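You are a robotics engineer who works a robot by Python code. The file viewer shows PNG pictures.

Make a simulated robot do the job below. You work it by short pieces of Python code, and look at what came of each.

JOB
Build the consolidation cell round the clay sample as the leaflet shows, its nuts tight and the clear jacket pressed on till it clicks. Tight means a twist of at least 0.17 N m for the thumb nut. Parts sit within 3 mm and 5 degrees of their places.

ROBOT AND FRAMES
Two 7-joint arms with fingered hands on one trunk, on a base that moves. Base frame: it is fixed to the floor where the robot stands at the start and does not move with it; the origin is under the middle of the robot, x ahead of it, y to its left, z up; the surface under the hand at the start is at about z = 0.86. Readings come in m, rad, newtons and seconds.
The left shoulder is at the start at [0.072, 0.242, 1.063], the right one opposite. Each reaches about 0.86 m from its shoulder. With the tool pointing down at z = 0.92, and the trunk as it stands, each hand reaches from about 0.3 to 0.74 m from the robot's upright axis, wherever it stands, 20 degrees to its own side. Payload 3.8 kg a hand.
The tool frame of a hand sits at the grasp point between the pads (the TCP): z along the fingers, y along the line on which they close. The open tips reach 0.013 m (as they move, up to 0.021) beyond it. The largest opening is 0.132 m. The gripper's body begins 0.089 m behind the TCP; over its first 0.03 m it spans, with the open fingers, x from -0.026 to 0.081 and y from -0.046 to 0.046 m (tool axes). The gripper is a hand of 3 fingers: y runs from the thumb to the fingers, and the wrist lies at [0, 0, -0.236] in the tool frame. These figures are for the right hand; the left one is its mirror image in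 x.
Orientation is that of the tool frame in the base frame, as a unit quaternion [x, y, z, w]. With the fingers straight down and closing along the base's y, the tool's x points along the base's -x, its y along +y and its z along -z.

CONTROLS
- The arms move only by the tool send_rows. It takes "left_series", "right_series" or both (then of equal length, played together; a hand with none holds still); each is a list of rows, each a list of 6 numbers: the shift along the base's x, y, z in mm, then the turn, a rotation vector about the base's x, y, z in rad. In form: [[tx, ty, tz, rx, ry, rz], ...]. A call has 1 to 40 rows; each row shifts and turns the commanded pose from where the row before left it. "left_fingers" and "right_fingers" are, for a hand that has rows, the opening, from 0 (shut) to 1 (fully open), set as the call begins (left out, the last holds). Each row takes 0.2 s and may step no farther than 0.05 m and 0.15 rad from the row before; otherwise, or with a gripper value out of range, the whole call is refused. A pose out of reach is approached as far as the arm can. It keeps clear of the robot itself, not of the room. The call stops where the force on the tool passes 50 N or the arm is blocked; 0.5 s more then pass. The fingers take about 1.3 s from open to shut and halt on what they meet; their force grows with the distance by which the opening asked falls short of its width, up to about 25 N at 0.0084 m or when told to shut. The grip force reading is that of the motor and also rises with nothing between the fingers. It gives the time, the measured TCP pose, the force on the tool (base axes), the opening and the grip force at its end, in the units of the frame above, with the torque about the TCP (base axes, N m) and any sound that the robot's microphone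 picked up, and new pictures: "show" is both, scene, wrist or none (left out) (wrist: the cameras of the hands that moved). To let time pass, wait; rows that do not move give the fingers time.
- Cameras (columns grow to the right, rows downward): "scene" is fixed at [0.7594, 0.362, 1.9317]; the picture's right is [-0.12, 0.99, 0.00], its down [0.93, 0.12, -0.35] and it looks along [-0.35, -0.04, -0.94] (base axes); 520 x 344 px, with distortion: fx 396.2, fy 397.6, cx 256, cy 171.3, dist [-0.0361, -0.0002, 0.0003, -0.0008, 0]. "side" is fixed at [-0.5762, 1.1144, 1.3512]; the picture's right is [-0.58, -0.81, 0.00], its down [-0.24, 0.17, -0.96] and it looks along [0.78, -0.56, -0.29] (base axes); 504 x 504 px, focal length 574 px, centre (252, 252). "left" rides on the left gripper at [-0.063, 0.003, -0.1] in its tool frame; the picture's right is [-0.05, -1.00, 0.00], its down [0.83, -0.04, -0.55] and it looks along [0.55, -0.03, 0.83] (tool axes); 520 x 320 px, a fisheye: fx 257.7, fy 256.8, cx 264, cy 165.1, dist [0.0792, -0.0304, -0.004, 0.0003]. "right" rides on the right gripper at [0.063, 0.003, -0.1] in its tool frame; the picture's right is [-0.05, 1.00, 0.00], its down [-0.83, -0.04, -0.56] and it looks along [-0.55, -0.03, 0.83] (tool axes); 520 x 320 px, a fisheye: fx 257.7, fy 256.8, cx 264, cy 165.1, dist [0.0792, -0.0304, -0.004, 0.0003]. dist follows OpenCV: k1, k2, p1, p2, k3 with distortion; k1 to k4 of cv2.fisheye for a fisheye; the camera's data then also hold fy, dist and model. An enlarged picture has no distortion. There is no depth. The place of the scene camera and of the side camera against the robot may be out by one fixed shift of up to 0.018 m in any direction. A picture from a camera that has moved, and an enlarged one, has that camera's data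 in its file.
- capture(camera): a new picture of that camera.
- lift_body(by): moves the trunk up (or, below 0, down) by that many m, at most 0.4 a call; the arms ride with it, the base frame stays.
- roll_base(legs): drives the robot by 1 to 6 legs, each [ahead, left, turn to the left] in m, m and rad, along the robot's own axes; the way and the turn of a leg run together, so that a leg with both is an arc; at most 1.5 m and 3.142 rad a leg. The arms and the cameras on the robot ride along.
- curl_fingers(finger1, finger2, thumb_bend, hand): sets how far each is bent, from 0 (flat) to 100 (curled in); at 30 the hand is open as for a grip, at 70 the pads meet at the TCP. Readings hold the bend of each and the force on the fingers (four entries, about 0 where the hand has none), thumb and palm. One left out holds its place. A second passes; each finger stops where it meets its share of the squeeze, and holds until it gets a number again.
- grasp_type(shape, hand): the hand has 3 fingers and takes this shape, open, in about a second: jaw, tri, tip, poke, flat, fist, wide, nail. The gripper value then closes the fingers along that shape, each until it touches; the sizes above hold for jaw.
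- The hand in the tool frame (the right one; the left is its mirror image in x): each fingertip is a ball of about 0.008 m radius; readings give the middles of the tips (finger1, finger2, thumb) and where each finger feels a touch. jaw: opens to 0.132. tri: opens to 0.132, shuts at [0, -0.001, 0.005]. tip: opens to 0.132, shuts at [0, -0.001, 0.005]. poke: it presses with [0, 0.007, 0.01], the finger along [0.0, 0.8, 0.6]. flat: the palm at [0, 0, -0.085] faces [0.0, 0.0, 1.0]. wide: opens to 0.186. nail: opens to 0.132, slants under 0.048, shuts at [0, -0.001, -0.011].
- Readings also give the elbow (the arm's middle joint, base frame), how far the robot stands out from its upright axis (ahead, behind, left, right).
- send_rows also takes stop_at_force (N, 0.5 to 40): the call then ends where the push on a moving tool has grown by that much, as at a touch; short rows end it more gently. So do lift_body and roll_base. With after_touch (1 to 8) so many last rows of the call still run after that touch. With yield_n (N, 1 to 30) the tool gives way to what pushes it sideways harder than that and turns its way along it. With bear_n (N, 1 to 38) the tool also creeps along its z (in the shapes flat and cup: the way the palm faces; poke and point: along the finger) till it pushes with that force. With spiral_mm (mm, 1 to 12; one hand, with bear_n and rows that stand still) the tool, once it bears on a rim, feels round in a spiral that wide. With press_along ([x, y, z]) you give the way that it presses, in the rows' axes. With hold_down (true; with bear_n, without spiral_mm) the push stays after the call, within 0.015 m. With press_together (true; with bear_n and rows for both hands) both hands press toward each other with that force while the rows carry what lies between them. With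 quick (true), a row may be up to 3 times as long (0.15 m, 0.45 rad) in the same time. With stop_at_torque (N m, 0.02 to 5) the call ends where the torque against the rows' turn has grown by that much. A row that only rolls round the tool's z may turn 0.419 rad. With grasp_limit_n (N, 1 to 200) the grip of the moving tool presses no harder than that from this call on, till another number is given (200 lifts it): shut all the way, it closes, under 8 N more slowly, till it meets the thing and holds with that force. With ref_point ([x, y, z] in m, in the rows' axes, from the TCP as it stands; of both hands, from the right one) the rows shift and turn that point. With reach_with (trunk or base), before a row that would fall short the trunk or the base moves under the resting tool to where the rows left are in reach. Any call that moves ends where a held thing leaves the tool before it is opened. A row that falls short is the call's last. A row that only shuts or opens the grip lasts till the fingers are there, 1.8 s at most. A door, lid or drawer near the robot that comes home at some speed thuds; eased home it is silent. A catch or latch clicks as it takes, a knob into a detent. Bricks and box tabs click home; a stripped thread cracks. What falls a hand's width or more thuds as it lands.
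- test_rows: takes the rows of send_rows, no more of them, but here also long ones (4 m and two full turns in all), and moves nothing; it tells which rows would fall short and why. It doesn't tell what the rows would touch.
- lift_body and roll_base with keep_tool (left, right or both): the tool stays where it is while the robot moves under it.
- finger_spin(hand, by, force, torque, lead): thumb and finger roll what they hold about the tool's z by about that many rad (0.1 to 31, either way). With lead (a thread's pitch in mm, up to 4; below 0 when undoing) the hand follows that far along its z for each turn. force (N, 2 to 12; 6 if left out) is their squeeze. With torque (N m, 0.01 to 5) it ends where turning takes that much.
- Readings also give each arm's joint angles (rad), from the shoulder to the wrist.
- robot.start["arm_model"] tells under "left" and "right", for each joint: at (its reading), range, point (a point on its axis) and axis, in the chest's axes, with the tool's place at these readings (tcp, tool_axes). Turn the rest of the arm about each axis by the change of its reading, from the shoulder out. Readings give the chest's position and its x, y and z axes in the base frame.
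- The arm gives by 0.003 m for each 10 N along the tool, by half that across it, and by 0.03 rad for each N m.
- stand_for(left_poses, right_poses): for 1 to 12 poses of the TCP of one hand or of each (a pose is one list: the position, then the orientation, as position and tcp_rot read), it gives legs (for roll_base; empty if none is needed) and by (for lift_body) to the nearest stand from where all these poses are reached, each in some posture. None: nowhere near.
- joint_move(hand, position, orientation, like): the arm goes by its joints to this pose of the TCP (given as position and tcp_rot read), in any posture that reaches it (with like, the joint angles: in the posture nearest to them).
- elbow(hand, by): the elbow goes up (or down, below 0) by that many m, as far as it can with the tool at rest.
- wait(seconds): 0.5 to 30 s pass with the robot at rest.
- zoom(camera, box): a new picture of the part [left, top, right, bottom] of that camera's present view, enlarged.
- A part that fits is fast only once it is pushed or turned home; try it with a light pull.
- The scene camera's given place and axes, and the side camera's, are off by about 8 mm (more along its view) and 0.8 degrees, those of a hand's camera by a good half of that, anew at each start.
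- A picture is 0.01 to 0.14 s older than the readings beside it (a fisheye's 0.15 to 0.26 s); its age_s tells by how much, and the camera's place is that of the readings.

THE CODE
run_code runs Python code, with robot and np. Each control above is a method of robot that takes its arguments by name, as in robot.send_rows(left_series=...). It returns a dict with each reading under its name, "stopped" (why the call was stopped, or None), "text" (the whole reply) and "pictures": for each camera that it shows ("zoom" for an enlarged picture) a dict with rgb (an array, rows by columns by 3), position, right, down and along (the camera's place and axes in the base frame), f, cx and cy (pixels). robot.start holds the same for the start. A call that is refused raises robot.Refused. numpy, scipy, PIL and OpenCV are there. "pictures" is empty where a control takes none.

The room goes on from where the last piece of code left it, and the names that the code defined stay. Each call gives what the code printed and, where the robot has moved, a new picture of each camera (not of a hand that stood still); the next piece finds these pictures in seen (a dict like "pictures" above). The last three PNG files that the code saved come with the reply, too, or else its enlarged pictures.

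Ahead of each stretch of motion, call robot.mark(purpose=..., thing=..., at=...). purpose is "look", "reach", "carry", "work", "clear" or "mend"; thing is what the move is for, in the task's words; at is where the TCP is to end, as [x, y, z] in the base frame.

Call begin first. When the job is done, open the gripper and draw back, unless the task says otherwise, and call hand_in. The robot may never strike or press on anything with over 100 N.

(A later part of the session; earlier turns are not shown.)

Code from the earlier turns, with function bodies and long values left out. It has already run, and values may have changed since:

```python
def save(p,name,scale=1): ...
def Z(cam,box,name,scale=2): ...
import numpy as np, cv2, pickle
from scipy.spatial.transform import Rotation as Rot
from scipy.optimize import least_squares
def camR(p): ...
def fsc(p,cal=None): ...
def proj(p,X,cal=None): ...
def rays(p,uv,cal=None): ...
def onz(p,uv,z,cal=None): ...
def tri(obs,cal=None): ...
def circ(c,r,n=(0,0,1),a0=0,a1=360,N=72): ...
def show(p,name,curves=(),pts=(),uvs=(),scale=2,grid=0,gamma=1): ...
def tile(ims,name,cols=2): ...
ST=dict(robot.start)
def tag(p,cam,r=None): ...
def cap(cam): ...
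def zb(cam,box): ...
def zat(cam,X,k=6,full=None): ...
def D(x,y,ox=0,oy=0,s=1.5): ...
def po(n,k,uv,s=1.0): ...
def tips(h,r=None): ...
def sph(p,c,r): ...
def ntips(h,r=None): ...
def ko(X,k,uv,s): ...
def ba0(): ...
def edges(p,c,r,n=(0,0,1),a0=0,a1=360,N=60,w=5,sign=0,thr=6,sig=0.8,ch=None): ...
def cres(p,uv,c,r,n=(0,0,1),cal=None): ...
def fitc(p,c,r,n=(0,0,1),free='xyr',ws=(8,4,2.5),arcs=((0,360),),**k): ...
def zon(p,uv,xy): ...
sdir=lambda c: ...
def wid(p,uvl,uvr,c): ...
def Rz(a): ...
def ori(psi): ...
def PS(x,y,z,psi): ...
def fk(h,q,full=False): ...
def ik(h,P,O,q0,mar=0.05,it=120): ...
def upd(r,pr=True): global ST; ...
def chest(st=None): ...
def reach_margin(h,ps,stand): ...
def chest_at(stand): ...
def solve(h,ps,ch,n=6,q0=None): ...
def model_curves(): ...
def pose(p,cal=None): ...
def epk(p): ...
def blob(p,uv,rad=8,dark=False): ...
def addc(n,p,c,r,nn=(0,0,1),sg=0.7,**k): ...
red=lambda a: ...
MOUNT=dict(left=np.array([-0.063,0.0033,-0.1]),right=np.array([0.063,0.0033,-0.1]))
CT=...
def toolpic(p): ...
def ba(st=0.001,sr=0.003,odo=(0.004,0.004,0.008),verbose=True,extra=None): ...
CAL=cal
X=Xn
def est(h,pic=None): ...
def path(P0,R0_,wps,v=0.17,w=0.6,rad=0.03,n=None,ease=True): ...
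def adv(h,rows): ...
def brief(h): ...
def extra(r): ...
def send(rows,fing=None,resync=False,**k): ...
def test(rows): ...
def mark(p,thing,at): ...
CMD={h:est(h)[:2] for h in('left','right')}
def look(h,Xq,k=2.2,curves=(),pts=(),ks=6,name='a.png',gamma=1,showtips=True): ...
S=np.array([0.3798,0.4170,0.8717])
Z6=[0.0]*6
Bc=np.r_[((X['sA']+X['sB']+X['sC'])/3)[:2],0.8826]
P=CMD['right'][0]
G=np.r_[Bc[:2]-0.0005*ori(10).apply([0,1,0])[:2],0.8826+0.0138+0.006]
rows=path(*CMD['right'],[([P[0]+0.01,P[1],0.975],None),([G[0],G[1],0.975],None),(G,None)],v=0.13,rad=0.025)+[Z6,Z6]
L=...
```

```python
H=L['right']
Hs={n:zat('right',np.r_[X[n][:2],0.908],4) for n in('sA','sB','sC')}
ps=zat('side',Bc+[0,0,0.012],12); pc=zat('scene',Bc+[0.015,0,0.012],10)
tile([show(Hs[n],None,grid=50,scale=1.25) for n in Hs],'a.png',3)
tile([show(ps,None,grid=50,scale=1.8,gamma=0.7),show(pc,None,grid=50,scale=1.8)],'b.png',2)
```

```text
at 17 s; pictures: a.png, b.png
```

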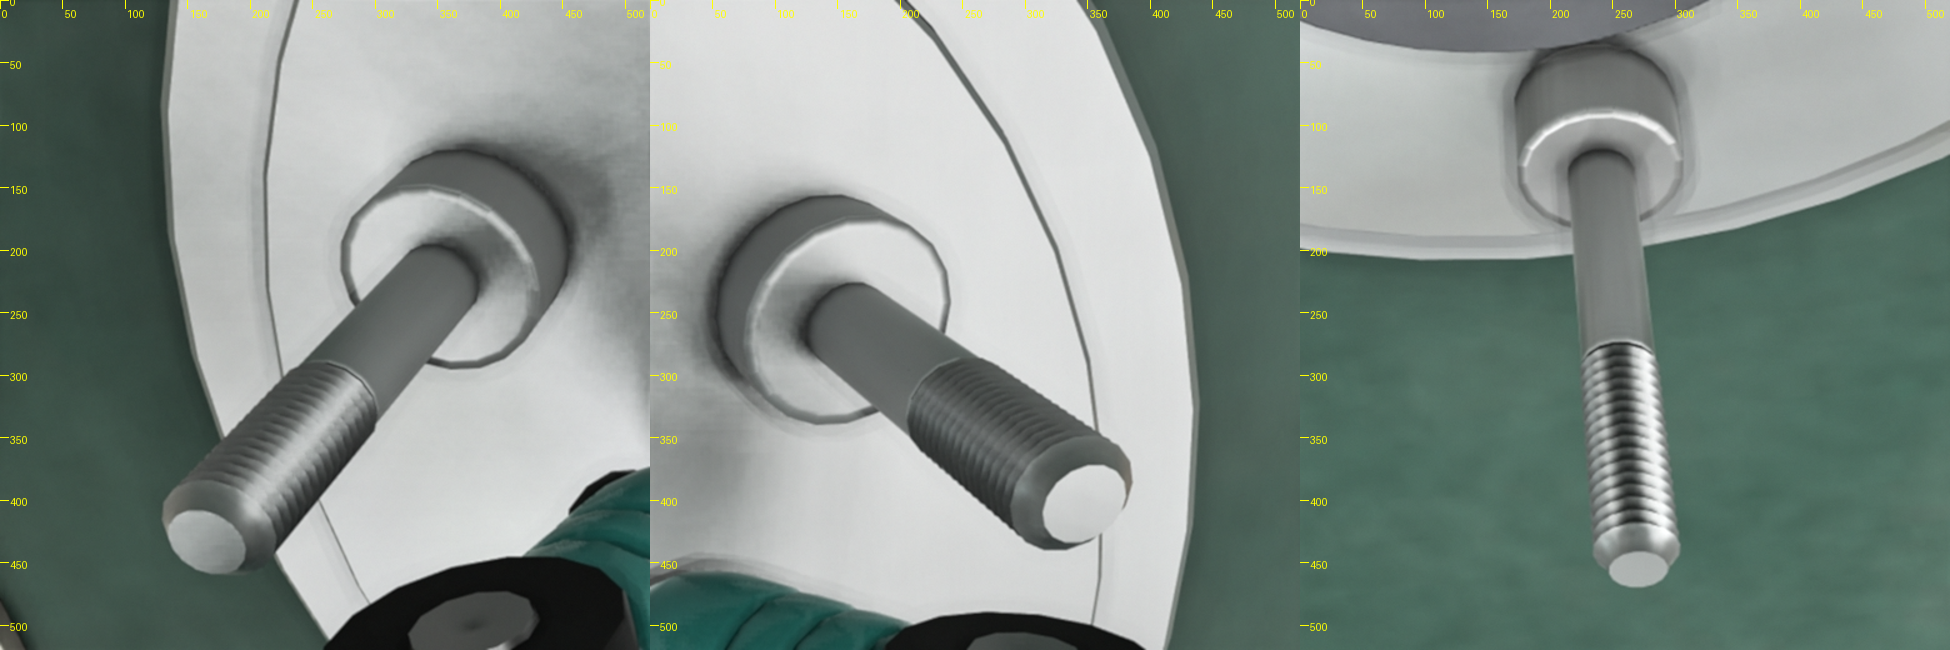

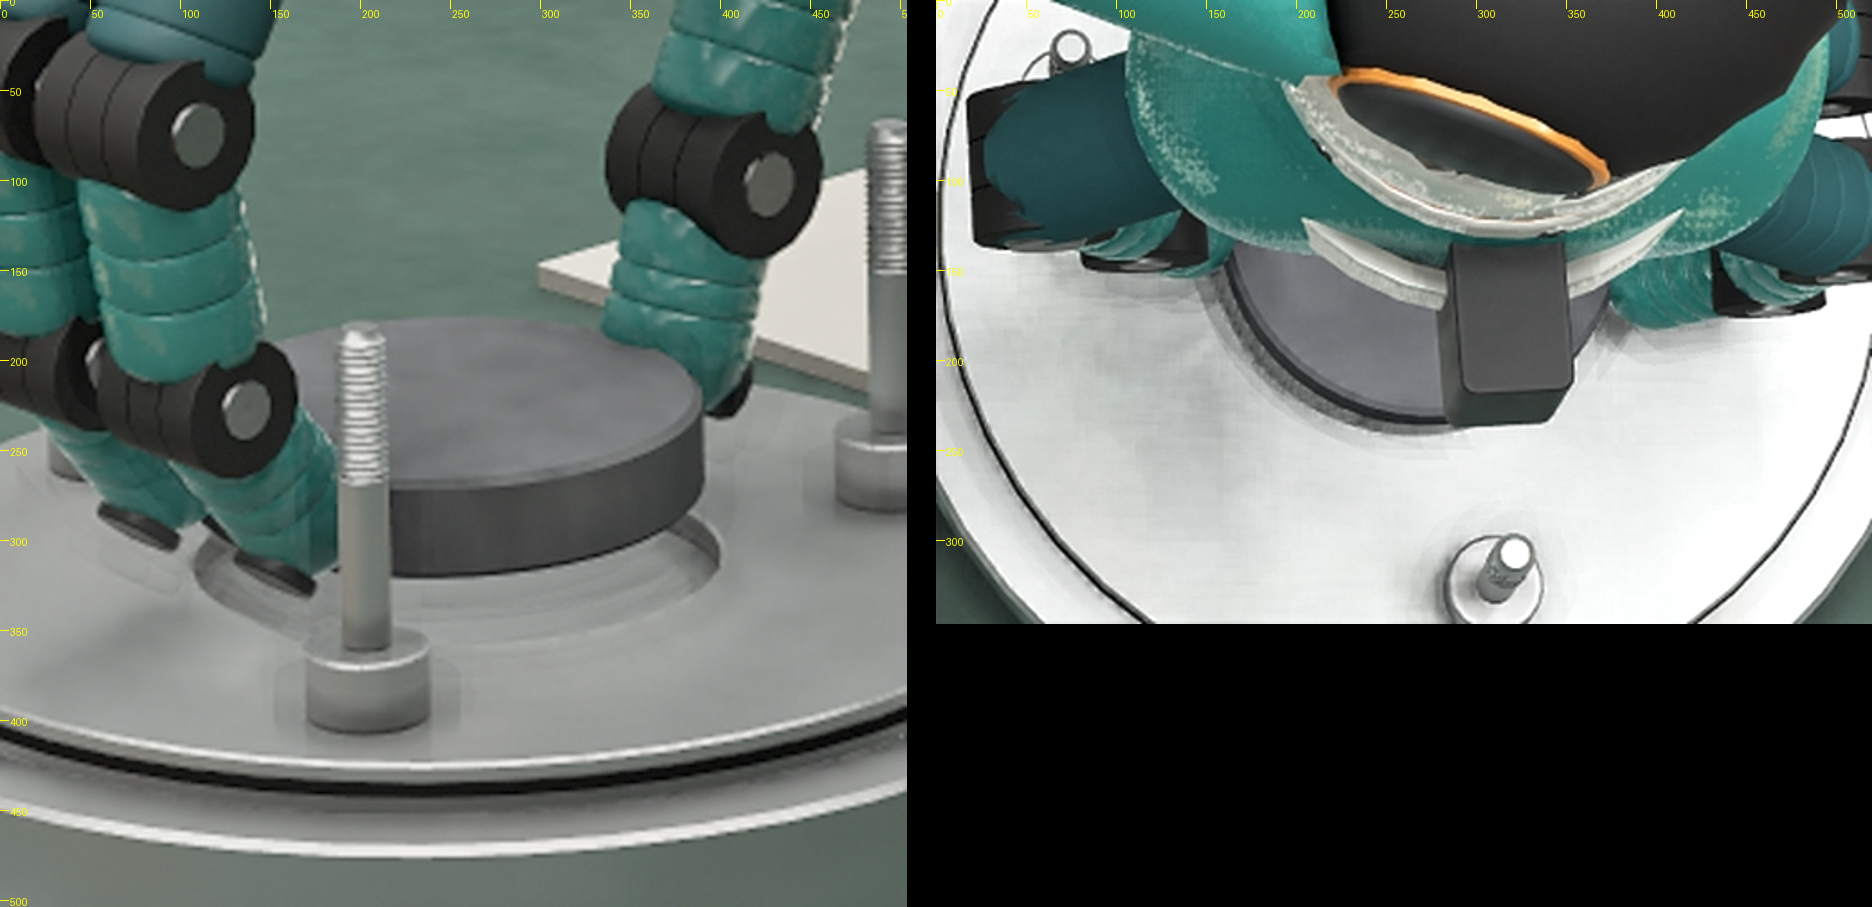

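```python
src6=r'''
def register(obs,circs=(),st=0.003,sr=0.004,pr=True):
    """obs: (pic,X,uv,sigma) of one hand picture; circs: (pic,uv,c,r,n,sigma)"""
    p0=(obs[0][0] if obs else circs[0][0]); k=epk(p0)
    def res(x):
        cal=dict(CAL); cal[k]=x
        r=[(proj(p,Y,cal)[0]-np.array(uv))/s for p,Y,uv,s in obs]+[cres(p,uv,c,rr,n,cal)/s for p,uv,c,rr,n,s in circs]
        return np.concatenate(r+[x[:3]/st,x[3:]/sr])
    s=least_squares(res,np.zeros(6),x_scale=1e-3,loss='soft_l1',f_scale=2); CAL[k]=s.x
    if pr: print('registered',(s.x*1000).round(1),'res',s.fun[:2*len(obs)].round(1),'rms',np.sqrt(np.mean(s.fun**2)).round(2))
def truetool(p):
    h=p['cam']; t,R=pose(p); e=CAL[h]; T=R@(Rot.from_rotvec(e[3:6]).as_matrix()@CT[h]).T
    T=Rot.from_matrix(T); return t-T.apply(MOUNT[h]+e[:3]),T
'''
open('lib.py','a').write(src6); exec(src6)
# ideal stud pattern
ang=np.mean([np.degrees(np.arctan2(*(X[n]-Bc)[1::-1]))-a for n,a in(('sA',-120),('sB',120),('sC',0))]); print('stud angle',ang,[np.linalg.norm((X[n]-Bc)[:2]) for n in('sA','sB','sC')])
STUD={n:Bc[:2]+0.054*np.array([np.cos(np.radians(ang+a)),np.sin(np.radians(ang+a))]) for n,a in(('sA',-120),('sB',120),('sC',0))}
D5=lambda x,y,k=0:D(x,y,650*k,0,1.25)
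obs=[(Hs['sA'],np.r_[STUD['sA'],0.9276],D5(206,541),2),(Hs['sB'],np.r_[STUD['sB'],0.9276],D5(1084,503,1),2),(Hs['sC'],np.r_[STUD['sC'],0.9276],D5(1638,569,2),2),
     (Hs['sA'],np.r_[STUD['sA'],0.8903],D5(441,276),2),(Hs['sB'],np.r_[STUD['sB'],0.8903],D5(848,320,1),2),(Hs['sC'],np.r_[STUD['sC'],0.8903],D5(1601,169,2),2)]
register(obs); Pt,Rt=truetool(H); print('tool',Pt,(Pt-CMD['right'][0])*1000,(Rt*CMD['right'][1].inv()).as_rotvec()*1000)
c,rr,uv,e=fitc(H,Bc+[0,0,0.018],0.0297,free='xyz',ws=(8,4,2.5)); print('hand',c,c-Bc,len(uv),e)
c2,rr,uv2,e=fitc(ps,c,0.0297,free='xyz',ws=(6,3,2.5),arcs=((170,300),),thr=2); print('side',c2,len(uv2),e)
tile([show(H,None,scale=1.6,uvs=[uv],curves=[circ(Bc,0.031),circ(c,0.0297),circ(c-[0,0,0.0105],0.0297),circ(Bc,0.0695)]),show(ps,None,scale=1.6,gamma=0.7,curves=[circ(Bc,0.031),circ(c,0.0297),circ(c-[0,0,0.0105],0.0297)]),show(pc,None,scale=1.6,curves=[circ(Bc,0.031),circ(c,0.0297),circ(c-[0,0,0.0105],0.0297)])],'a.png',2)
```

```text
stud angle 17.990586919823485 [np.float64(0.053883031906916616), np.float64(0.05397799173730788), np.float64(0.05394427507238381)]
registered [-2.2  0.1 -1.9  0.  -4.4 -2.2] res [ 0.  -0.7  0.3 -0.3  0.1 -0.1 -0.1  0.5 -0.3  0.6 -0.1  0.2] rms 0.46
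tool [0.5736 0.4081 0.9033] [0.9247 0.0664 0.9363] [-1.238  -5.6757 -1.8752]
hand [0.5735 0.4092 0.9004] [0.0009 0.0007 0.0178] 57 0.2990033538764575
side [0.4858 0.4649 0.9356] 23 0.47543539361358517
at 17 s; pictures: a.png
```

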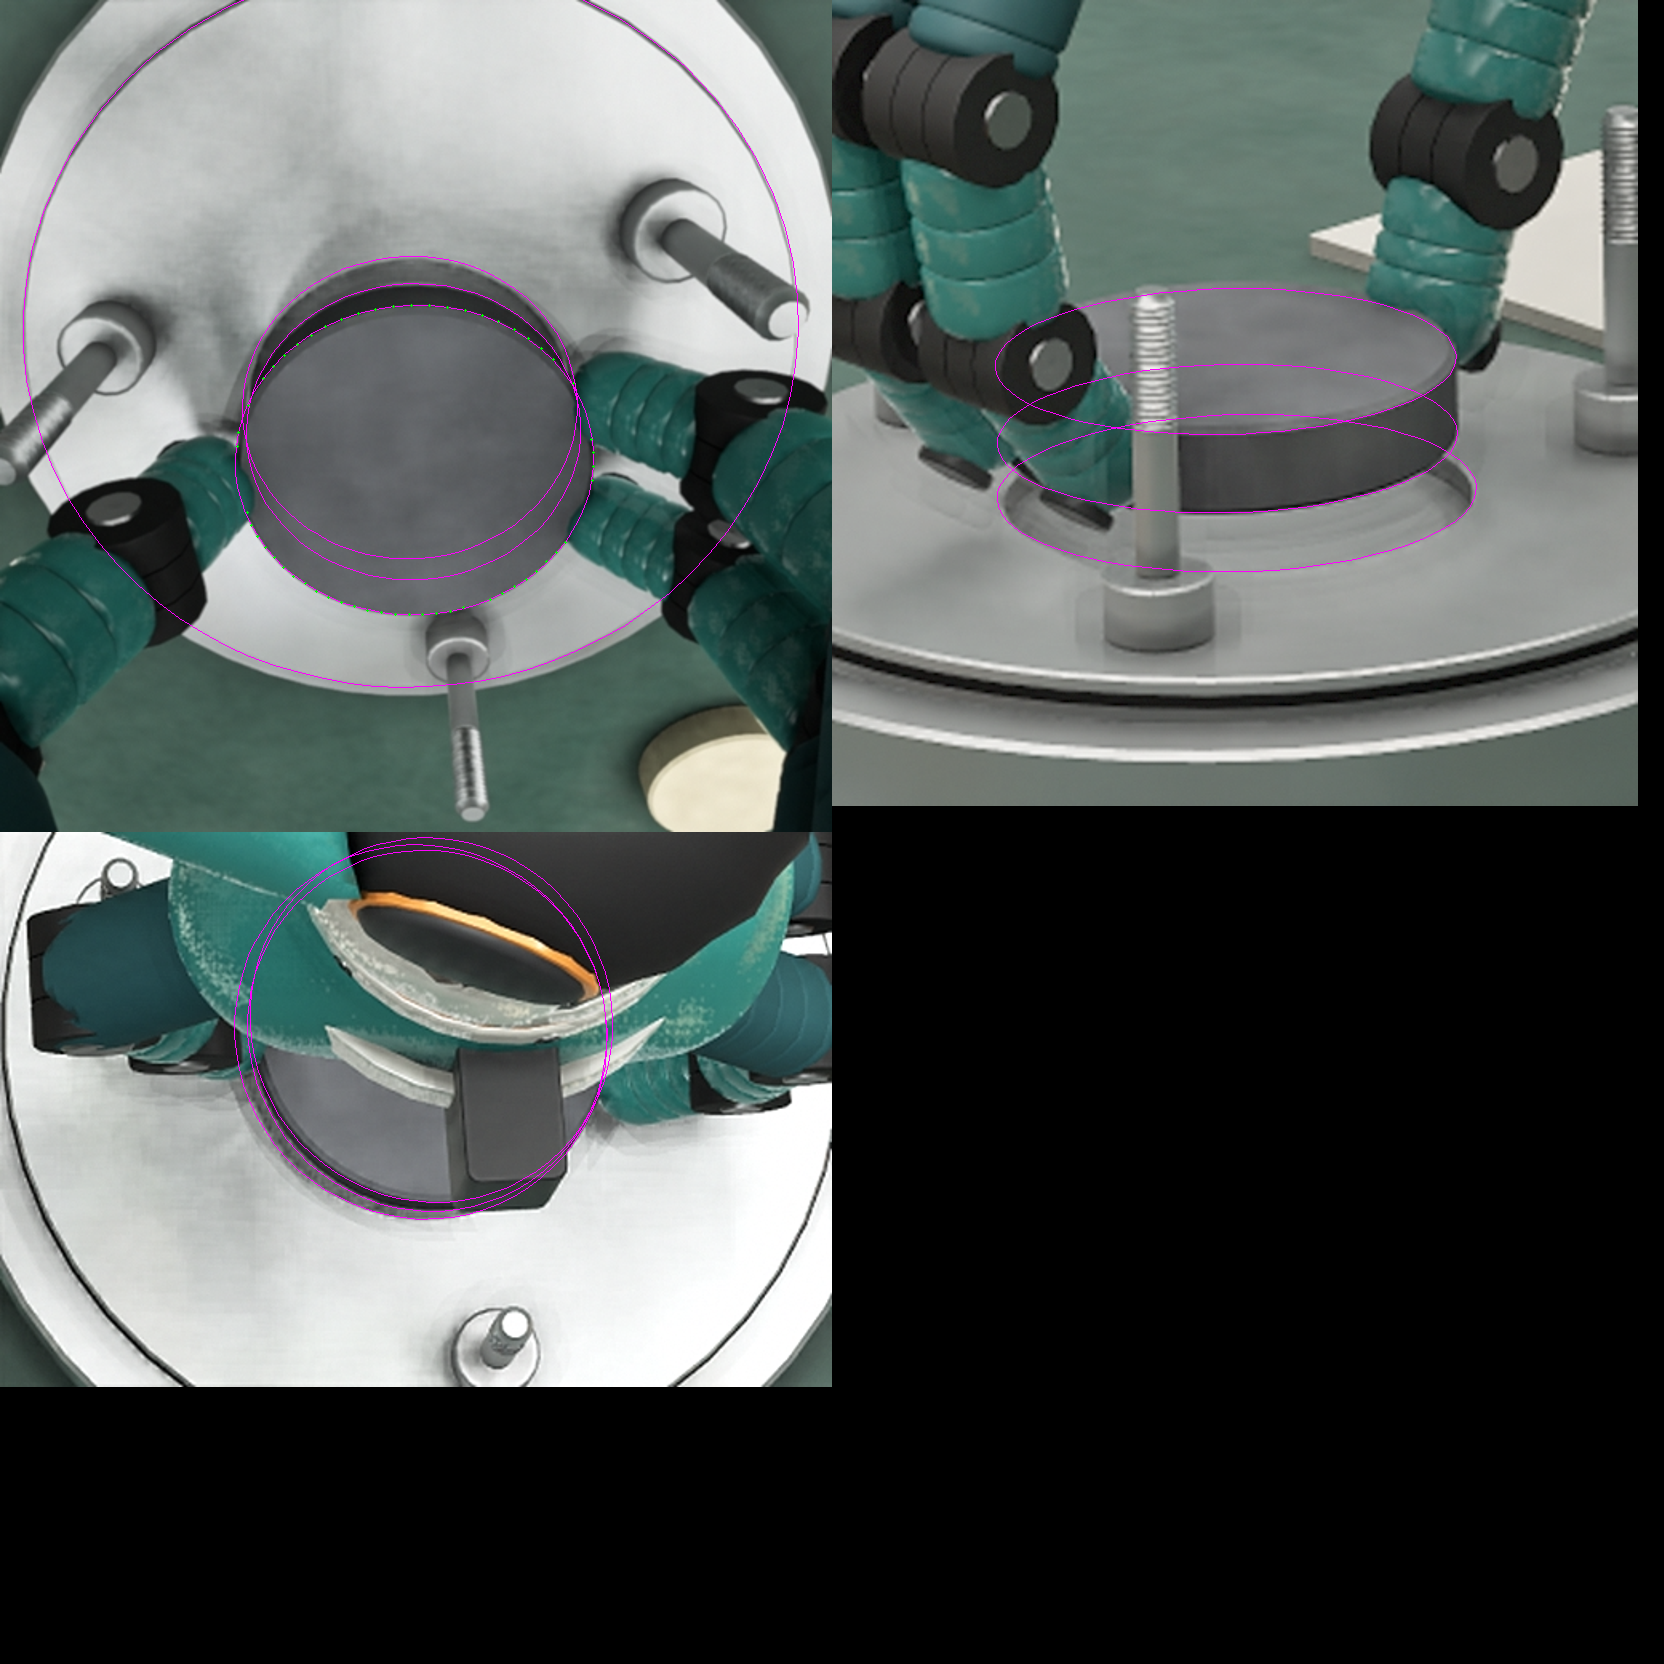

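```python
CMD['right']=(Pt,CMD['right'][1])
mark('carry','grey porous stone',Pt+[-0.0009,-0.0007,-0.007])
r=send(dict(right=[[-0.9,-0.7,-3,0,0,0],[0,0,-2.5,0,0,0],[0,0,-1.5,0,0,0],[0,0,-1.0,0,0,0],Z6,Z6]),stop_at_force=3)
ps=zat('side',Bc+[0,0,0.008],12); pc=zat('scene',Bc+[0.015,0,0.008],10); H=zat('right',Bc+[0,0,0.01],1.3)
c=Bc+[0,0,0.011]
tile([show(H,None,scale=1.3),show(ps,None,scale=1.3,gamma=0.7,curves=[circ(Bc,0.031),circ(c,0.0297)]),show(pc,None,scale=1.3,curves=[circ(Bc,0.031),circ(c,0.0297)])],'a.png',3)
```

```text
text: left_mean force: [-0.01, -0.24, -0.04] | right_mean force: [0.57, -0.81, 1.33] | right_touch: [[0.0094, 0.0293, 0.0061], [-0.0105, 0.0301, 0.0064], [0.0005, -0.0282, 0.004]] | right joints allow a turn about the tool's z of: [3.316, -2.618]
right t 18.0 est [0.5729 0.4065 0.8967] -cmd(mm) [[0.7, -1.8, 1.7], [-0.0, -0.8, 0.7], [-0.0, -0.1, 1.8]] rot err [ 0.3 -0.8 -1.9]
   F [-0.1, -0.2, 1.6] T [0.08, 0.0, -0.01] w 0.0518 grip 12.4 ff [7.4, 7.2, 0.1, 0.0, 12.0, 0.0] tips [[0.0121, 0.0336, 0.0051], [-0.0124, 0.0345, 0.005], [-0.0003, -0.0354, 0.0038]] q [1.581, 0.534, -1.332, 1.417, 1.506, -1.475, -0.398] elbow [0.4781, 0.1244, 1.1631]
at 18 s; pictures: scene, right, side
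```

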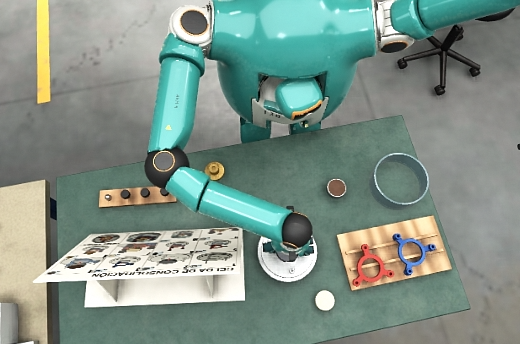

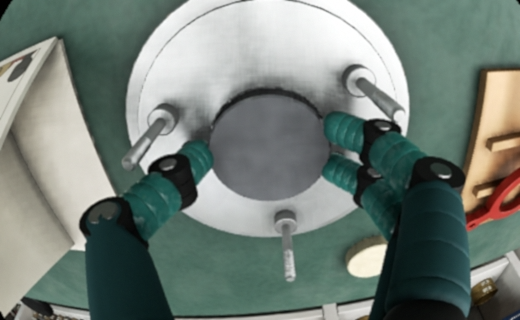

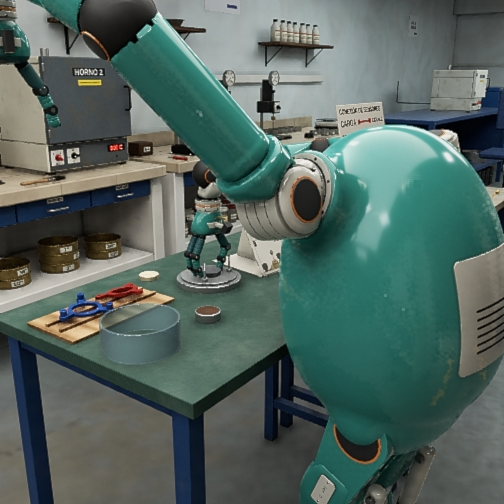

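View /workdir/runs/start0/a.png

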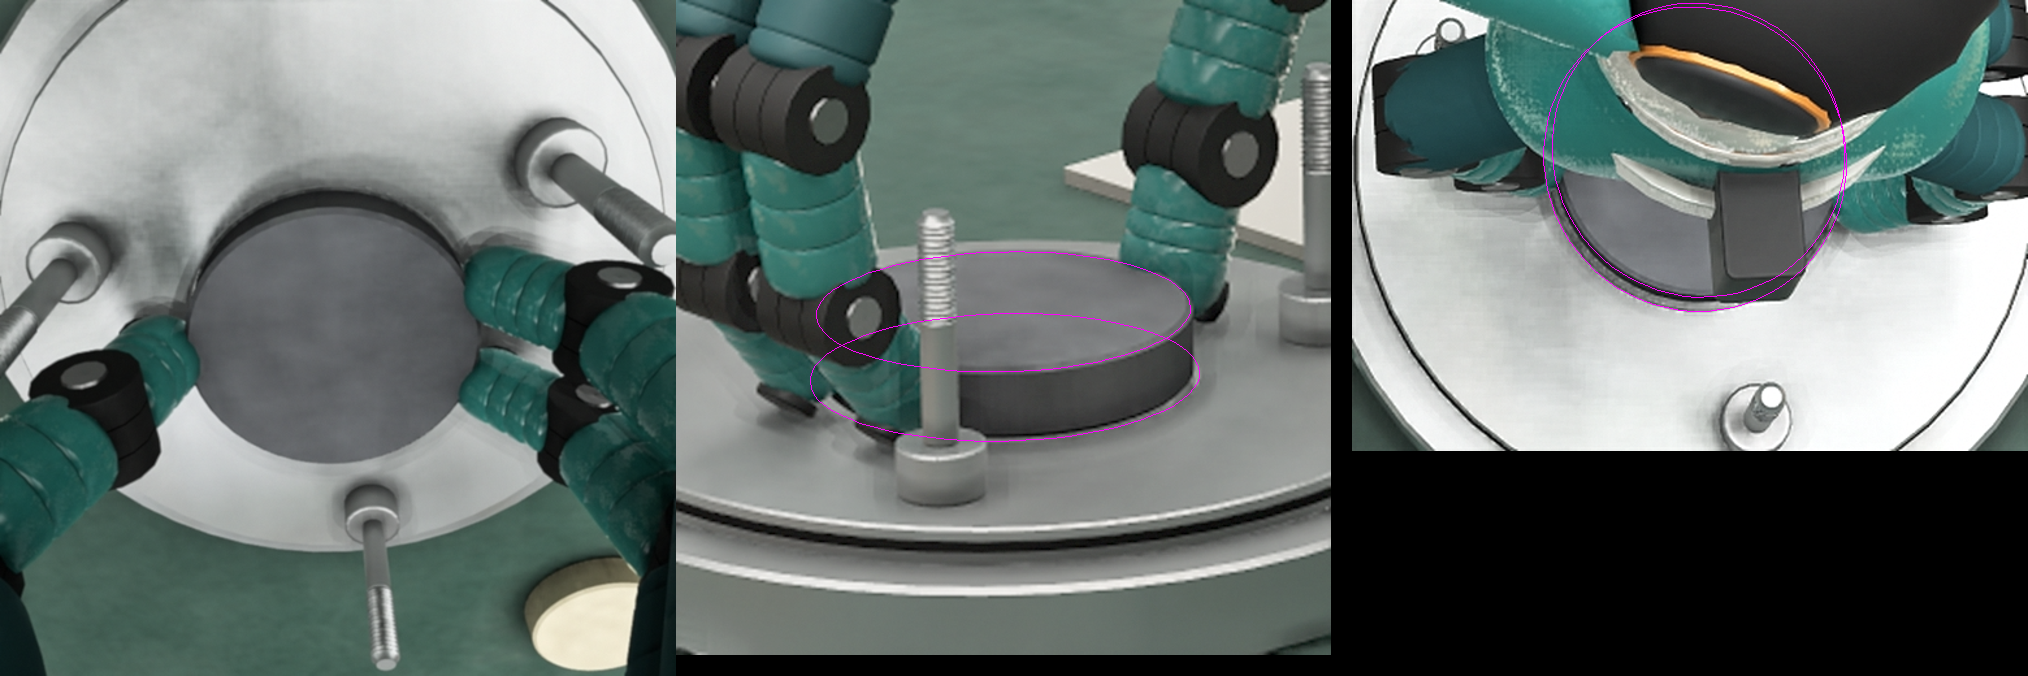

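```python
mark('clear','grey porous stone',CMD['right'][0])
r=send(dict(right=[[0,0,0.5,0,0,0],Z6,Z6]),dict(right=0.50))
ps=zat('side',Bc+[0,0,0.008],12); pc=zat('scene',Bc+[0.015,0,0.008],10); H=zat('right',Bc+[0,0,0.01],1.3)
c=Bc+[0,0,0.007]
tile([show(H,None,scale=1.2),show(ps,None,scale=1.2,gamma=0.7,curves=[circ(Bc,0.031),circ(c,0.0297)]),show(pc,None,scale=1.2,curves=[circ(Bc,0.031),circ(c,0.0297)])],'a.png',3)
```

```text
text: left_mean force: [0.26, -0.18, 0.02] | right_mean force: [0.13, -0.08, 2.66] | right_touch: [[0.0109, 0.0439, 0.0148], -, -] | right joints allow a turn about the tool's z of: [3.316, -2.618]
right t 19.9 est [0.5707 0.4084 0.8967] -cmd(mm) [[-2.5, 0.2, 0.7], [-1.8, 1.0, 0.8], [-1.6, 1.8, 1.2]] rot err [ 4.1 -0.6 -1.3]
   F [0.7, -0.2, 2.4] T [0.12, 0.07, -0.02] w 0.0672 grip 0.0 ff [2.2, 0.2, 0.0, 0.1, 0.0, 0.0] tips [[0.0114, 0.0427, 0.006], [-0.0123, 0.0421, 0.0049], [0.0002, -0.0419, 0.0041]] q [1.581, 0.534, -1.33, 1.422, 1.508, -1.473, -0.394] elbow [0.4762, 0.1226, 1.1617]
at 20 s; pictures: scene, right, side, a.png
```

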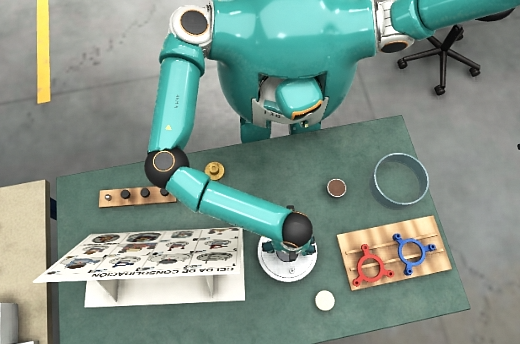

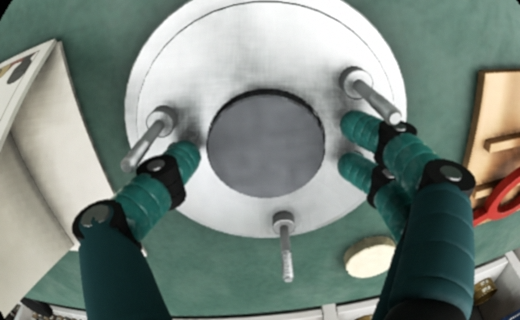

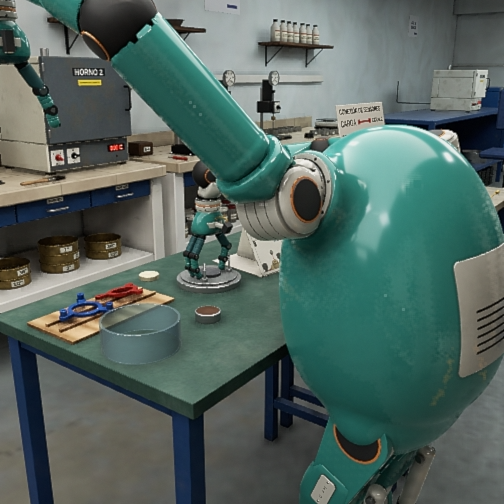

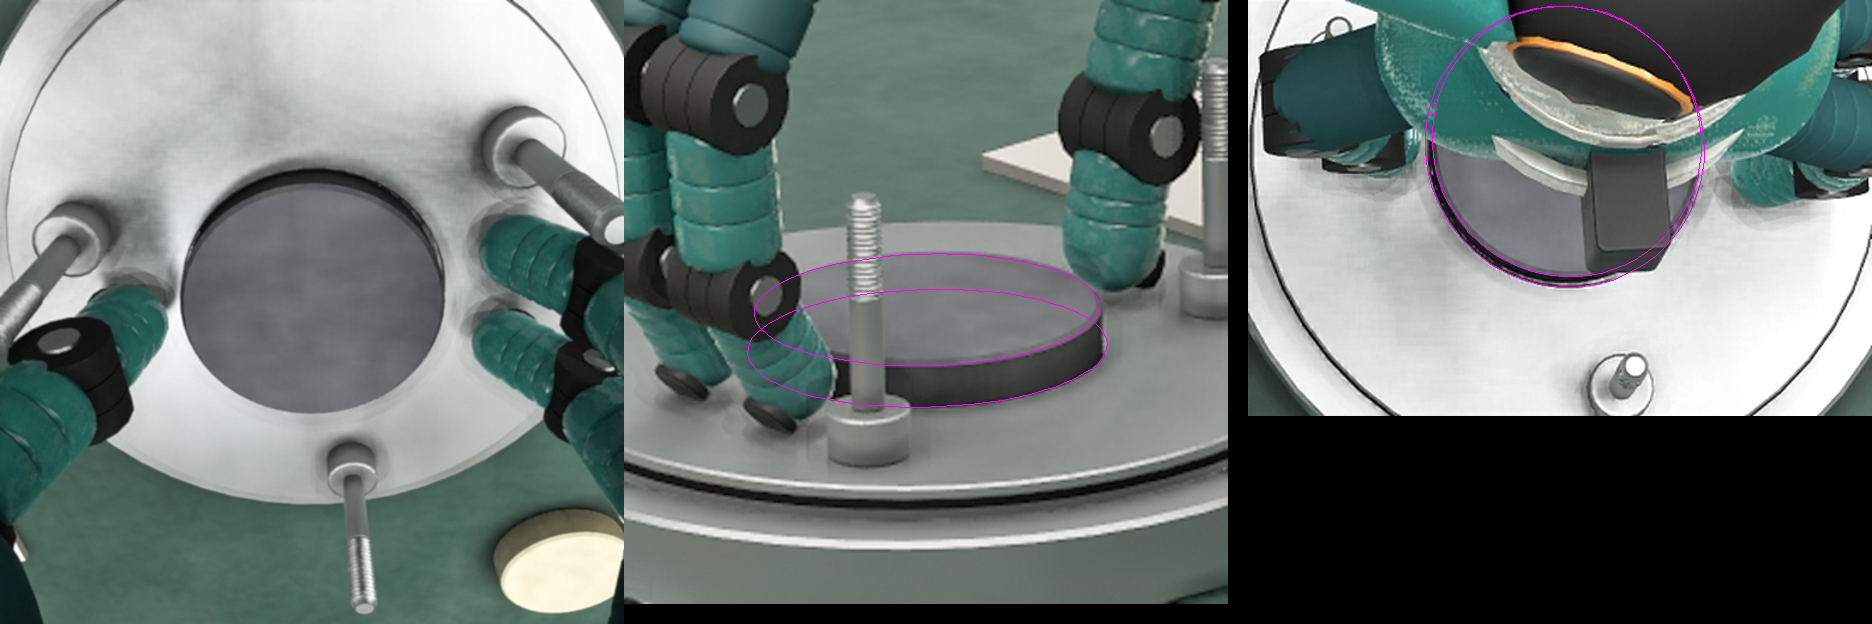

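```python
def ring_from(ns):
    P=np.array([X[n] for n in ns]); c=P.mean(0); a=np.degrees(np.arctan2(P[:,1]-c[1],P[:,0]-c[0])); return c,a
Bl,aB=ring_from(('b1','b2','b3')); print(Bl,aB)
a1=np.mean([aB[0],aB[1]-240,aB[2]-120]); print(a1)
psiB=a1+180-90
yv=lambda psi:np.array([-np.sin(np.radians(psi)),np.cos(np.radians(psi)),0])
GB=np.r_[(Bl-0.0152*yv(psiB))[:2],0.8858]; print(GB,psiB)
CMD['left']=(est('left')[0],ori(8.45)*Rot.identity()); print(est('left')[1].as_quat(),CMD['left'][1].as_quat())
P=CMD['right'][0]
rr=path(*CMD['right'],[([P[0],P[1],0.985],None),([0.41,0.34,1.0],None)],v=0.13)
rl=path(*CMD['left'],[([GB[0]-0.01,GB[1]+0.01,0.99],ori(psiB)),(GB+[0,0,0.035],None)],v=0.18)+[Z6,Z6]
t=test(dict(left=rl,right=rr)); print(len(rl),len(rr))
if 'every row' in t['text']:
    mark('reach','blue ring',GB+[0,0,0.035])
    r=send(dict(left=rl,right=rr),dict(left=0.80))
    L=look('left',Bl,k=1.2,curves=[circ(np.r_[Bl[:2],0.8837],0.0356)],pts=[X[n] for n in('b1','b2','b3')])
```

```text
[0.5365 0.7383 0.8957] [-130.6994  108.8965  -11.0549]
-130.95261001743089
[0.5266 0.7268 0.8858] -40.952610017430885
[-0.072   0.9974 -0.0002 -0.0003] [-0.0737  0.9973  0.      0.    ]
test: left hand would fall short: row 12, 13, 14 (row 12: joint 1, 2 at its end (1 is at the shoulder); short by 0.005 m and 0.0 rad; another posture of the arm reaches the last pose; with reach_with the robot looks for a place from which the rows are in reach)
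left fingertips at the last pose, as now bent (base frame): [[0.584, 0.774, 0.916], [0.566, 0.79, 0.916], [0.477, 0.67, 0.917]]
right fingertips at the last pose, as now bent (base frame): [[0.389, 0.38, 0.994], [0.413, 0.383, 0.995], [0.416, 0.298, 0.996]]
16 13
at 20 s; pictures: scene, side
```

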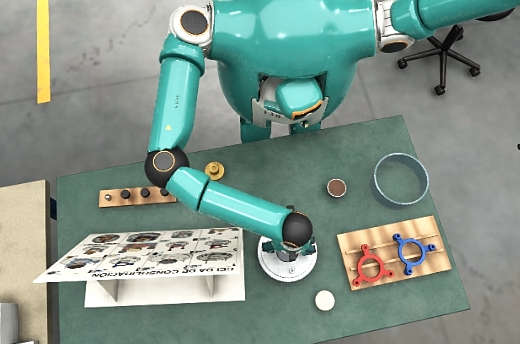

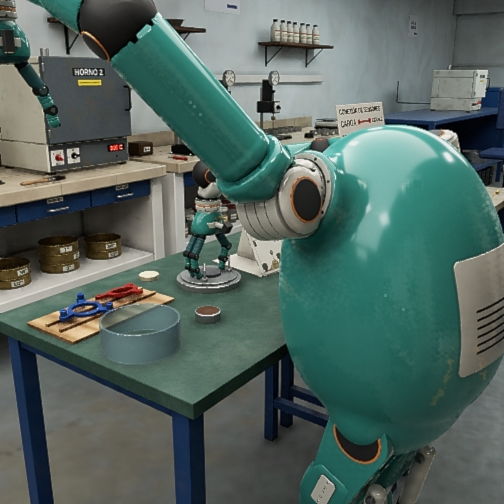

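```python
ch=chest()
Ls=[PS(GB[0],GB[1],0.92,psiB),PS(.569,.393,.97,-12),PS(.569,.393,.90,-12),PS(.591,.63,.885,29),PS(.573,.408,.92,-32),PS(.686,.518,.875,10),PS(.573,.408,.93,10),PS(.343,.70,.91,0)]
for seed in([1.58,0.53,-1.33,1.42,1.5,-1.47,0],[1.58,0.53,-1.33,1.42,-1.64,1.47,-2],[1.58,0.53,-1.33,1.42,-1.64,1.47,2],[1.2,0.9,-1.0,1.42,-1.64,1.47,-2],[1.58,0.53,1.33,1.42,-1.5,1.47,0],[1.58,0.53,1.33,1.42,1.5,-1.47,0]):
    q=np.array(seed,float); print('seed',seed)
    for ps_ in Ls:
        q,e=solve('left',ps_,ch,n=1,q0=q); p,o,pts,ax=fk('left',q,True); print('   ',q.round(2),round(e*1000,1),(ch[0]+ch[1]@pts[3]).round(2))
```

```text
seed [1.58, 0.53, -1.33, 1.42, 1.5, -1.47, 0]
    [ 1.37  1.24 -1.23  1.66  1.59 -1.44  1.43] 0.1 [0.26 0.86 1.19]
    [ 1.7   0.47 -1.25  1.36  1.58 -1.6   2.46] 0.0 [0.41 0.64 1.2 ]
    [ 1.6   0.43 -1.32  1.34  1.5  -1.49  2.45] 0.1 [0.41 0.64 1.16]
    [ 1.43  0.9  -1.28  1.41  1.52 -1.44  2.74] 0.0 [0.34 0.79 1.16]
    [ 1.63  0.47 -1.3   1.36  1.53 -1.52  2.08] 0.0 [0.4  0.65 1.17]
    [ 1.59  0.35 -1.3   0.63  1.52 -1.45  2.19] 0.0 [0.41 0.62 1.15]
    [ 1.63  0.48 -1.28  1.37  1.53 -1.54  2.82] 0.1 [0.4  0.65 1.18]
    [ 1.21  1.65 -1.24  2.39  1.52 -1.27  2.48] 0.1 [0.14 0.91 1.23]
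seed [1.58, 0.53, -1.33, 1.42, -1.64, 1.47, -2]
    [ 1.38  1.25 -1.25  1.66 -1.54  1.43 -1.71] 0.0 [0.26 0.86 1.2 ]
    [ 1.71  0.47 -1.27  1.36 -1.55  1.58 -0.68] 0.0 [0.41 0.64 1.2 ]
    [ 1.62  0.43 -1.33  1.34 -1.63  1.48 -0.69] 0.1 [0.41 0.64 1.16]
    [ 1.45  0.9  -1.3   1.41 -1.61  1.43 -0.4 ] 0.0 [0.34 0.79 1.16]
    [ 1.64  0.48 -1.32  1.36 -1.6   1.51 -1.06] 0.0 [0.4  0.65 1.18]
    [ 1.59  0.35 -1.32  0.63 -1.6   1.44 -0.95] 0.0 [0.41 0.62 1.15]
    [ 1.65  0.48 -1.3   1.37 -1.6   1.53 -0.32] 0.1 [0.4  0.65 1.18]
    [ 1.24  1.65 -1.27  2.39 -1.62  1.27 -0.66] 0.1 [0.15 0.91 1.24]
seed [1.58, 0.53, -1.33, 1.42, -1.64, 1.47, 2]
    [ 0.66  0.2   0.74  1.67 -2.84  1.99  2.98] 224.9 [0.24 0.68 0.91]
    [ 0.74 -0.38  0.97  1.81 -2.84  1.86  2.98] 440.8 [0.25 0.49 0.92]
    [ 0.75 -0.38  1.02  1.43 -2.84  1.52  2.98] 415.6 [0.25 0.5  0.92]
    [ 2.12 -0.19  2.51  1.4  -1.85 -1.12  1.28] 0.0 [0.38 0.46 1.24]
    [ 2.18 -0.38  2.55  0.95 -1.96 -1.4   0.84] 54.2 [0.35 0.4  1.23]
    [ 1.88 -0.16  2.38  0.62 -1.97 -1.29  1.56] 0.1 [0.4  0.49 1.18]
    [ 2.2  -0.38  2.55  0.96 -1.96 -1.41  1.57] 53.3 [0.35 0.4  1.24]
    [ 2.29 -0.21  2.52  2.37 -1.5  -1.08 -0.18] 0.1 [0.36 0.44 1.29]
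seed [1.2, 0.9, -1.0, 1.42, -1.64, 1.47, -2]
    [ 1.2   1.19 -0.97  1.66 -1.65  1.58 -1.72] 0.0 [0.26 0.86 1.16]
    [ 1.59  0.41 -1.06  1.36 -1.72  1.74 -0.69] 0.0 [0.41 0.64 1.16]
    [ 1.49  0.38 -1.13  1.34 -1.81  1.64 -0.71] 0.1 [0.4  0.64 1.12]
    [ 1.29  0.84 -1.01  1.41 -1.79  1.6  -0.42] 0.0 [0.34 0.79 1.12]
    [ 1.52  0.43 -1.12  1.36 -1.76  1.65 -1.08] 0.0 [0.4  0.65 1.14]
    [ 1.53  0.33 -1.1   0.63 -1.82  1.52 -0.96] 0.0 [0.41 0.62 1.13]
    [ 1.5   0.42 -1.07  1.36 -1.79  1.7  -0.35] 0.1 [0.4  0.65 1.13]
    [ 0.86  1.59 -0.83  2.38 -1.64  1.4  -0.67] 0.1 [0.14 0.91 1.2 ]
seed [1.58, 0.53, 1.33, 1.42, -1.5, 1.47, 0]
    [ 1.17  1.17 -0.92  1.66 -1.68  1.61 -1.72] 0.1 [0.26 0.86 1.15]
    [ 1.56  0.4  -1.02  1.35 -1.76  1.77 -0.7 ] 0.0 [0.41 0.64 1.15]
    [ 1.46  0.37 -1.09  1.34 -1.84  1.66 -0.72] 0.1 [0.4  0.64 1.12]
    [ 1.26  0.82 -0.96  1.41 -1.82  1.63 -0.43] 0.0 [0.33 0.78 1.11]
    [ 1.5   0.42 -1.09  1.36 -1.79  1.68 -1.08] 0.0 [0.4  0.65 1.13]
    [ 1.52  0.32 -1.06  0.63 -1.86  1.53 -0.96] 0.0 [0.4  0.62 1.13]
    [ 1.48  0.41 -1.03  1.36 -1.83  1.73 -0.35] 0.1 [0.4  0.65 1.13]
    [ 0.79  1.56 -0.74  2.38 -1.65  1.44 -0.68] 0.2 [0.14 0.91 1.19]
seed [1.58, 0.53, 1.33, 1.42, 1.5, -1.47, 0]
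    [ 0.9   0.88 -0.38  1.64  1.12 -1.98  1.31] 0.2 [0.26 0.83 1.05]
    [ 1.43  0.28 -0.77  1.35  1.14 -1.95  2.38] 0.0 [0.4  0.62 1.11]
    [ 1.33  0.27 -0.85  1.33  1.06 -1.84  2.35] 0.1 [0.39 0.62 1.07]
    [ 1.1   0.68 -0.63  1.4   1.06 -1.84  2.63] 0.0 [0.33 0.76 1.06]
    [ 1.37  0.33 -0.87  1.35  1.14 -1.84  2.  ] 0.0 [0.39 0.64 1.09]
    [ 1.46  0.27 -0.79  0.62  1.03 -1.61  2.14] 0.0 [0.4  0.61 1.11]
    [ 1.34  0.29 -0.77  1.35  1.06 -1.92  2.71] 0.1 [0.39 0.63 1.08]
    [ 0.51  1.34 -0.34  2.36  1.42 -1.72  2.43] 0.1 [0.13 0.9  1.11]
at 20 s; pictures: none, as the robot has not moved
```

```python
Hb=[float(GB[0]-0.005),float(GB[1]+0.005),0.99]
qg,e=solve('left',PS(*Hb,psiB),ch,n=1,q0=[1.38,1.25,-1.25,1.66,-1.54,1.43,-1.71]); print(qg,e)
q0=np.array(ST['left_joint angles'])
for u in np.linspace(0,1,9):
    p,o,pts,ax=fk('left',q0+u*(qg-q0),True); print(round(u,2),(ch[0]+ch[1]@p).round(3),(ch[1]@o)[:,2].round(2),'elbow',(ch[0]+ch[1]@pts[3]).round(2))
```

```text
[ 1.4831  1.3079 -1.2009  1.6788 -1.4533  1.5572 -1.7251] 0.00012210111115747827
0.0 [0.387 0.881 1.283] [ 0. -0. -1.] elbow [0.12 0.8  1.42]
0.12 [0.353 0.932 1.255] [ 0.04 -0.03 -1.  ] elbow [0.08 0.83 1.39]
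0.25 [0.336 0.963 1.206] [ 0.06 -0.07 -1.  ] elbow [0.06 0.86 1.36]
0.38 [0.341 0.971 1.148] [ 0.06 -0.13 -0.99] elbow [0.06 0.88 1.31]
0.5 [0.365 0.955 1.091] [ 0.04 -0.17 -0.98] elbow [0.08 0.9  1.28]
0.62 [0.403 0.918 1.044] [ 0.01 -0.19 -0.98] elbow [0.11 0.91 1.24]
0.75 [0.447 0.863 1.011] [-0.02 -0.17 -0.99] elbow [0.15 0.91 1.22]
0.88 [0.488 0.799 0.994] [-0.03 -0.1  -0.99] elbow [0.2  0.89 1.22]
1.0 [0.521 0.732 0.99 ] [ 0.  0. -1.] elbow [0.25 0.87 1.23]
at 20 s; pictures: none, as the robot has not moved
```

```python
mark('clear','grey porous stone',[0.41,0.34,1.0])
r=send(dict(right=rr))
mark('reach','blue ring',GB+[0,0,0.035])
r=upd(robot.joint_move(hand='left',position=Hb,orientation=[float(v) for v in ori(psiB).as_quat()],like=[float(v) for v in qg]),False); extra(r)
CMD['left']=(np.array(Hb),ori(psiB)); brief('left')
rl=path(*CMD['left'],[(GB+[0,0,0.035],None)],v=0.14)+[Z6,Z6]
r=send(dict(left=rl),dict(left=0.80))
L=look('left',Bl,k=1.2,curves=[circ(np.r_[Bl[:2],0.8837],0.0356)],pts=[X[n] for n in('b1','b2','b3')])
```

```text
text: right joints allow a turn about the tool's z of: [2.967, -3.142]
right t 22.8 est [0.4095 0.3396 1.    ] -cmd(mm) [[-1.3, -0.8, -0.6], [-0.6, -0.0, 0.5], [0.5, -0.3, 0.0]] rot err [ 0.4 -2.6 -1.4]
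   F [0.4, -0.8, -0.2] T [0.01, -0.01, -0.02] w 0.0663 grip 0.1 ff [0.1, 0.1, 0.0, 0.1, 0.0, 0.0] tips [[0.012, 0.0422, 0.0059], [-0.011, 0.0405, 0.0049], [0.0002, -0.0419, 0.0041]] q [1.676, 0.82, -1.183, 2.19, 1.7, -1.599, 0.129] elbow [0.4658, 0.0494, 1.2244]
left t 26.6 est [0.521  0.7321 0.9897] -cmd(mm) [[-0.5, 0.1, -0.8], [-0.5, 0.1, -0.4], [-0.7, 0.5, 0.2]] rot err [ 2.6 -2.4  0.4]
   F [-0.3, -0.4, -0.2] T [-0.01, 0.01, -0.04] w 0.1318 grip 0.0 ff [0.0, 0.0, 0.0, 0.0, 0.0, 0.0] tips [[-0.0123, 0.075, 0.0047], [0.0121, 0.0738, 0.0047], [-0.0002, -0.0745, 0.0039]] q [1.45, 1.3, -1.157, 1.679, -1.471, 1.576, -1.721] elbow [0.2515, 0.8657, 1.2205]
  text: left_mean force: [-0.04, 0.1, -0.4] | right_mean force: [-0.33, 0.29, 0.01] | left joints allow a turn about the tool's z of: [1.222, -4.712]
left t 28.4 est [0.5268 0.7279 0.922 ] -cmd(mm) [[-0.1, 1.2, 2.2], [-0.2, 0.7, 0.6], [0.9, 1.4, 0.7]] rot err [ 1.1 -2.6  1.5]
   F [0.5, 0.2, -0.4] T [0.02, 0.0, 0.01] w 0.1041 grip 0.1 ff [0.0, 0.0, 0.1, 0.2, 0.0, 0.0] tips [[-0.0121, 0.0599, 0.0058], [0.0121, 0.0604, 0.0051], [-0.0003, -0.062, 0.0044]] q [1.347, 1.239, -1.196, 1.66, -1.559, 1.461, -1.712] elbow [0.2605, 0.8629, 1.1892]
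at 28 s; pictures: scene, right, left, side, a.png
```

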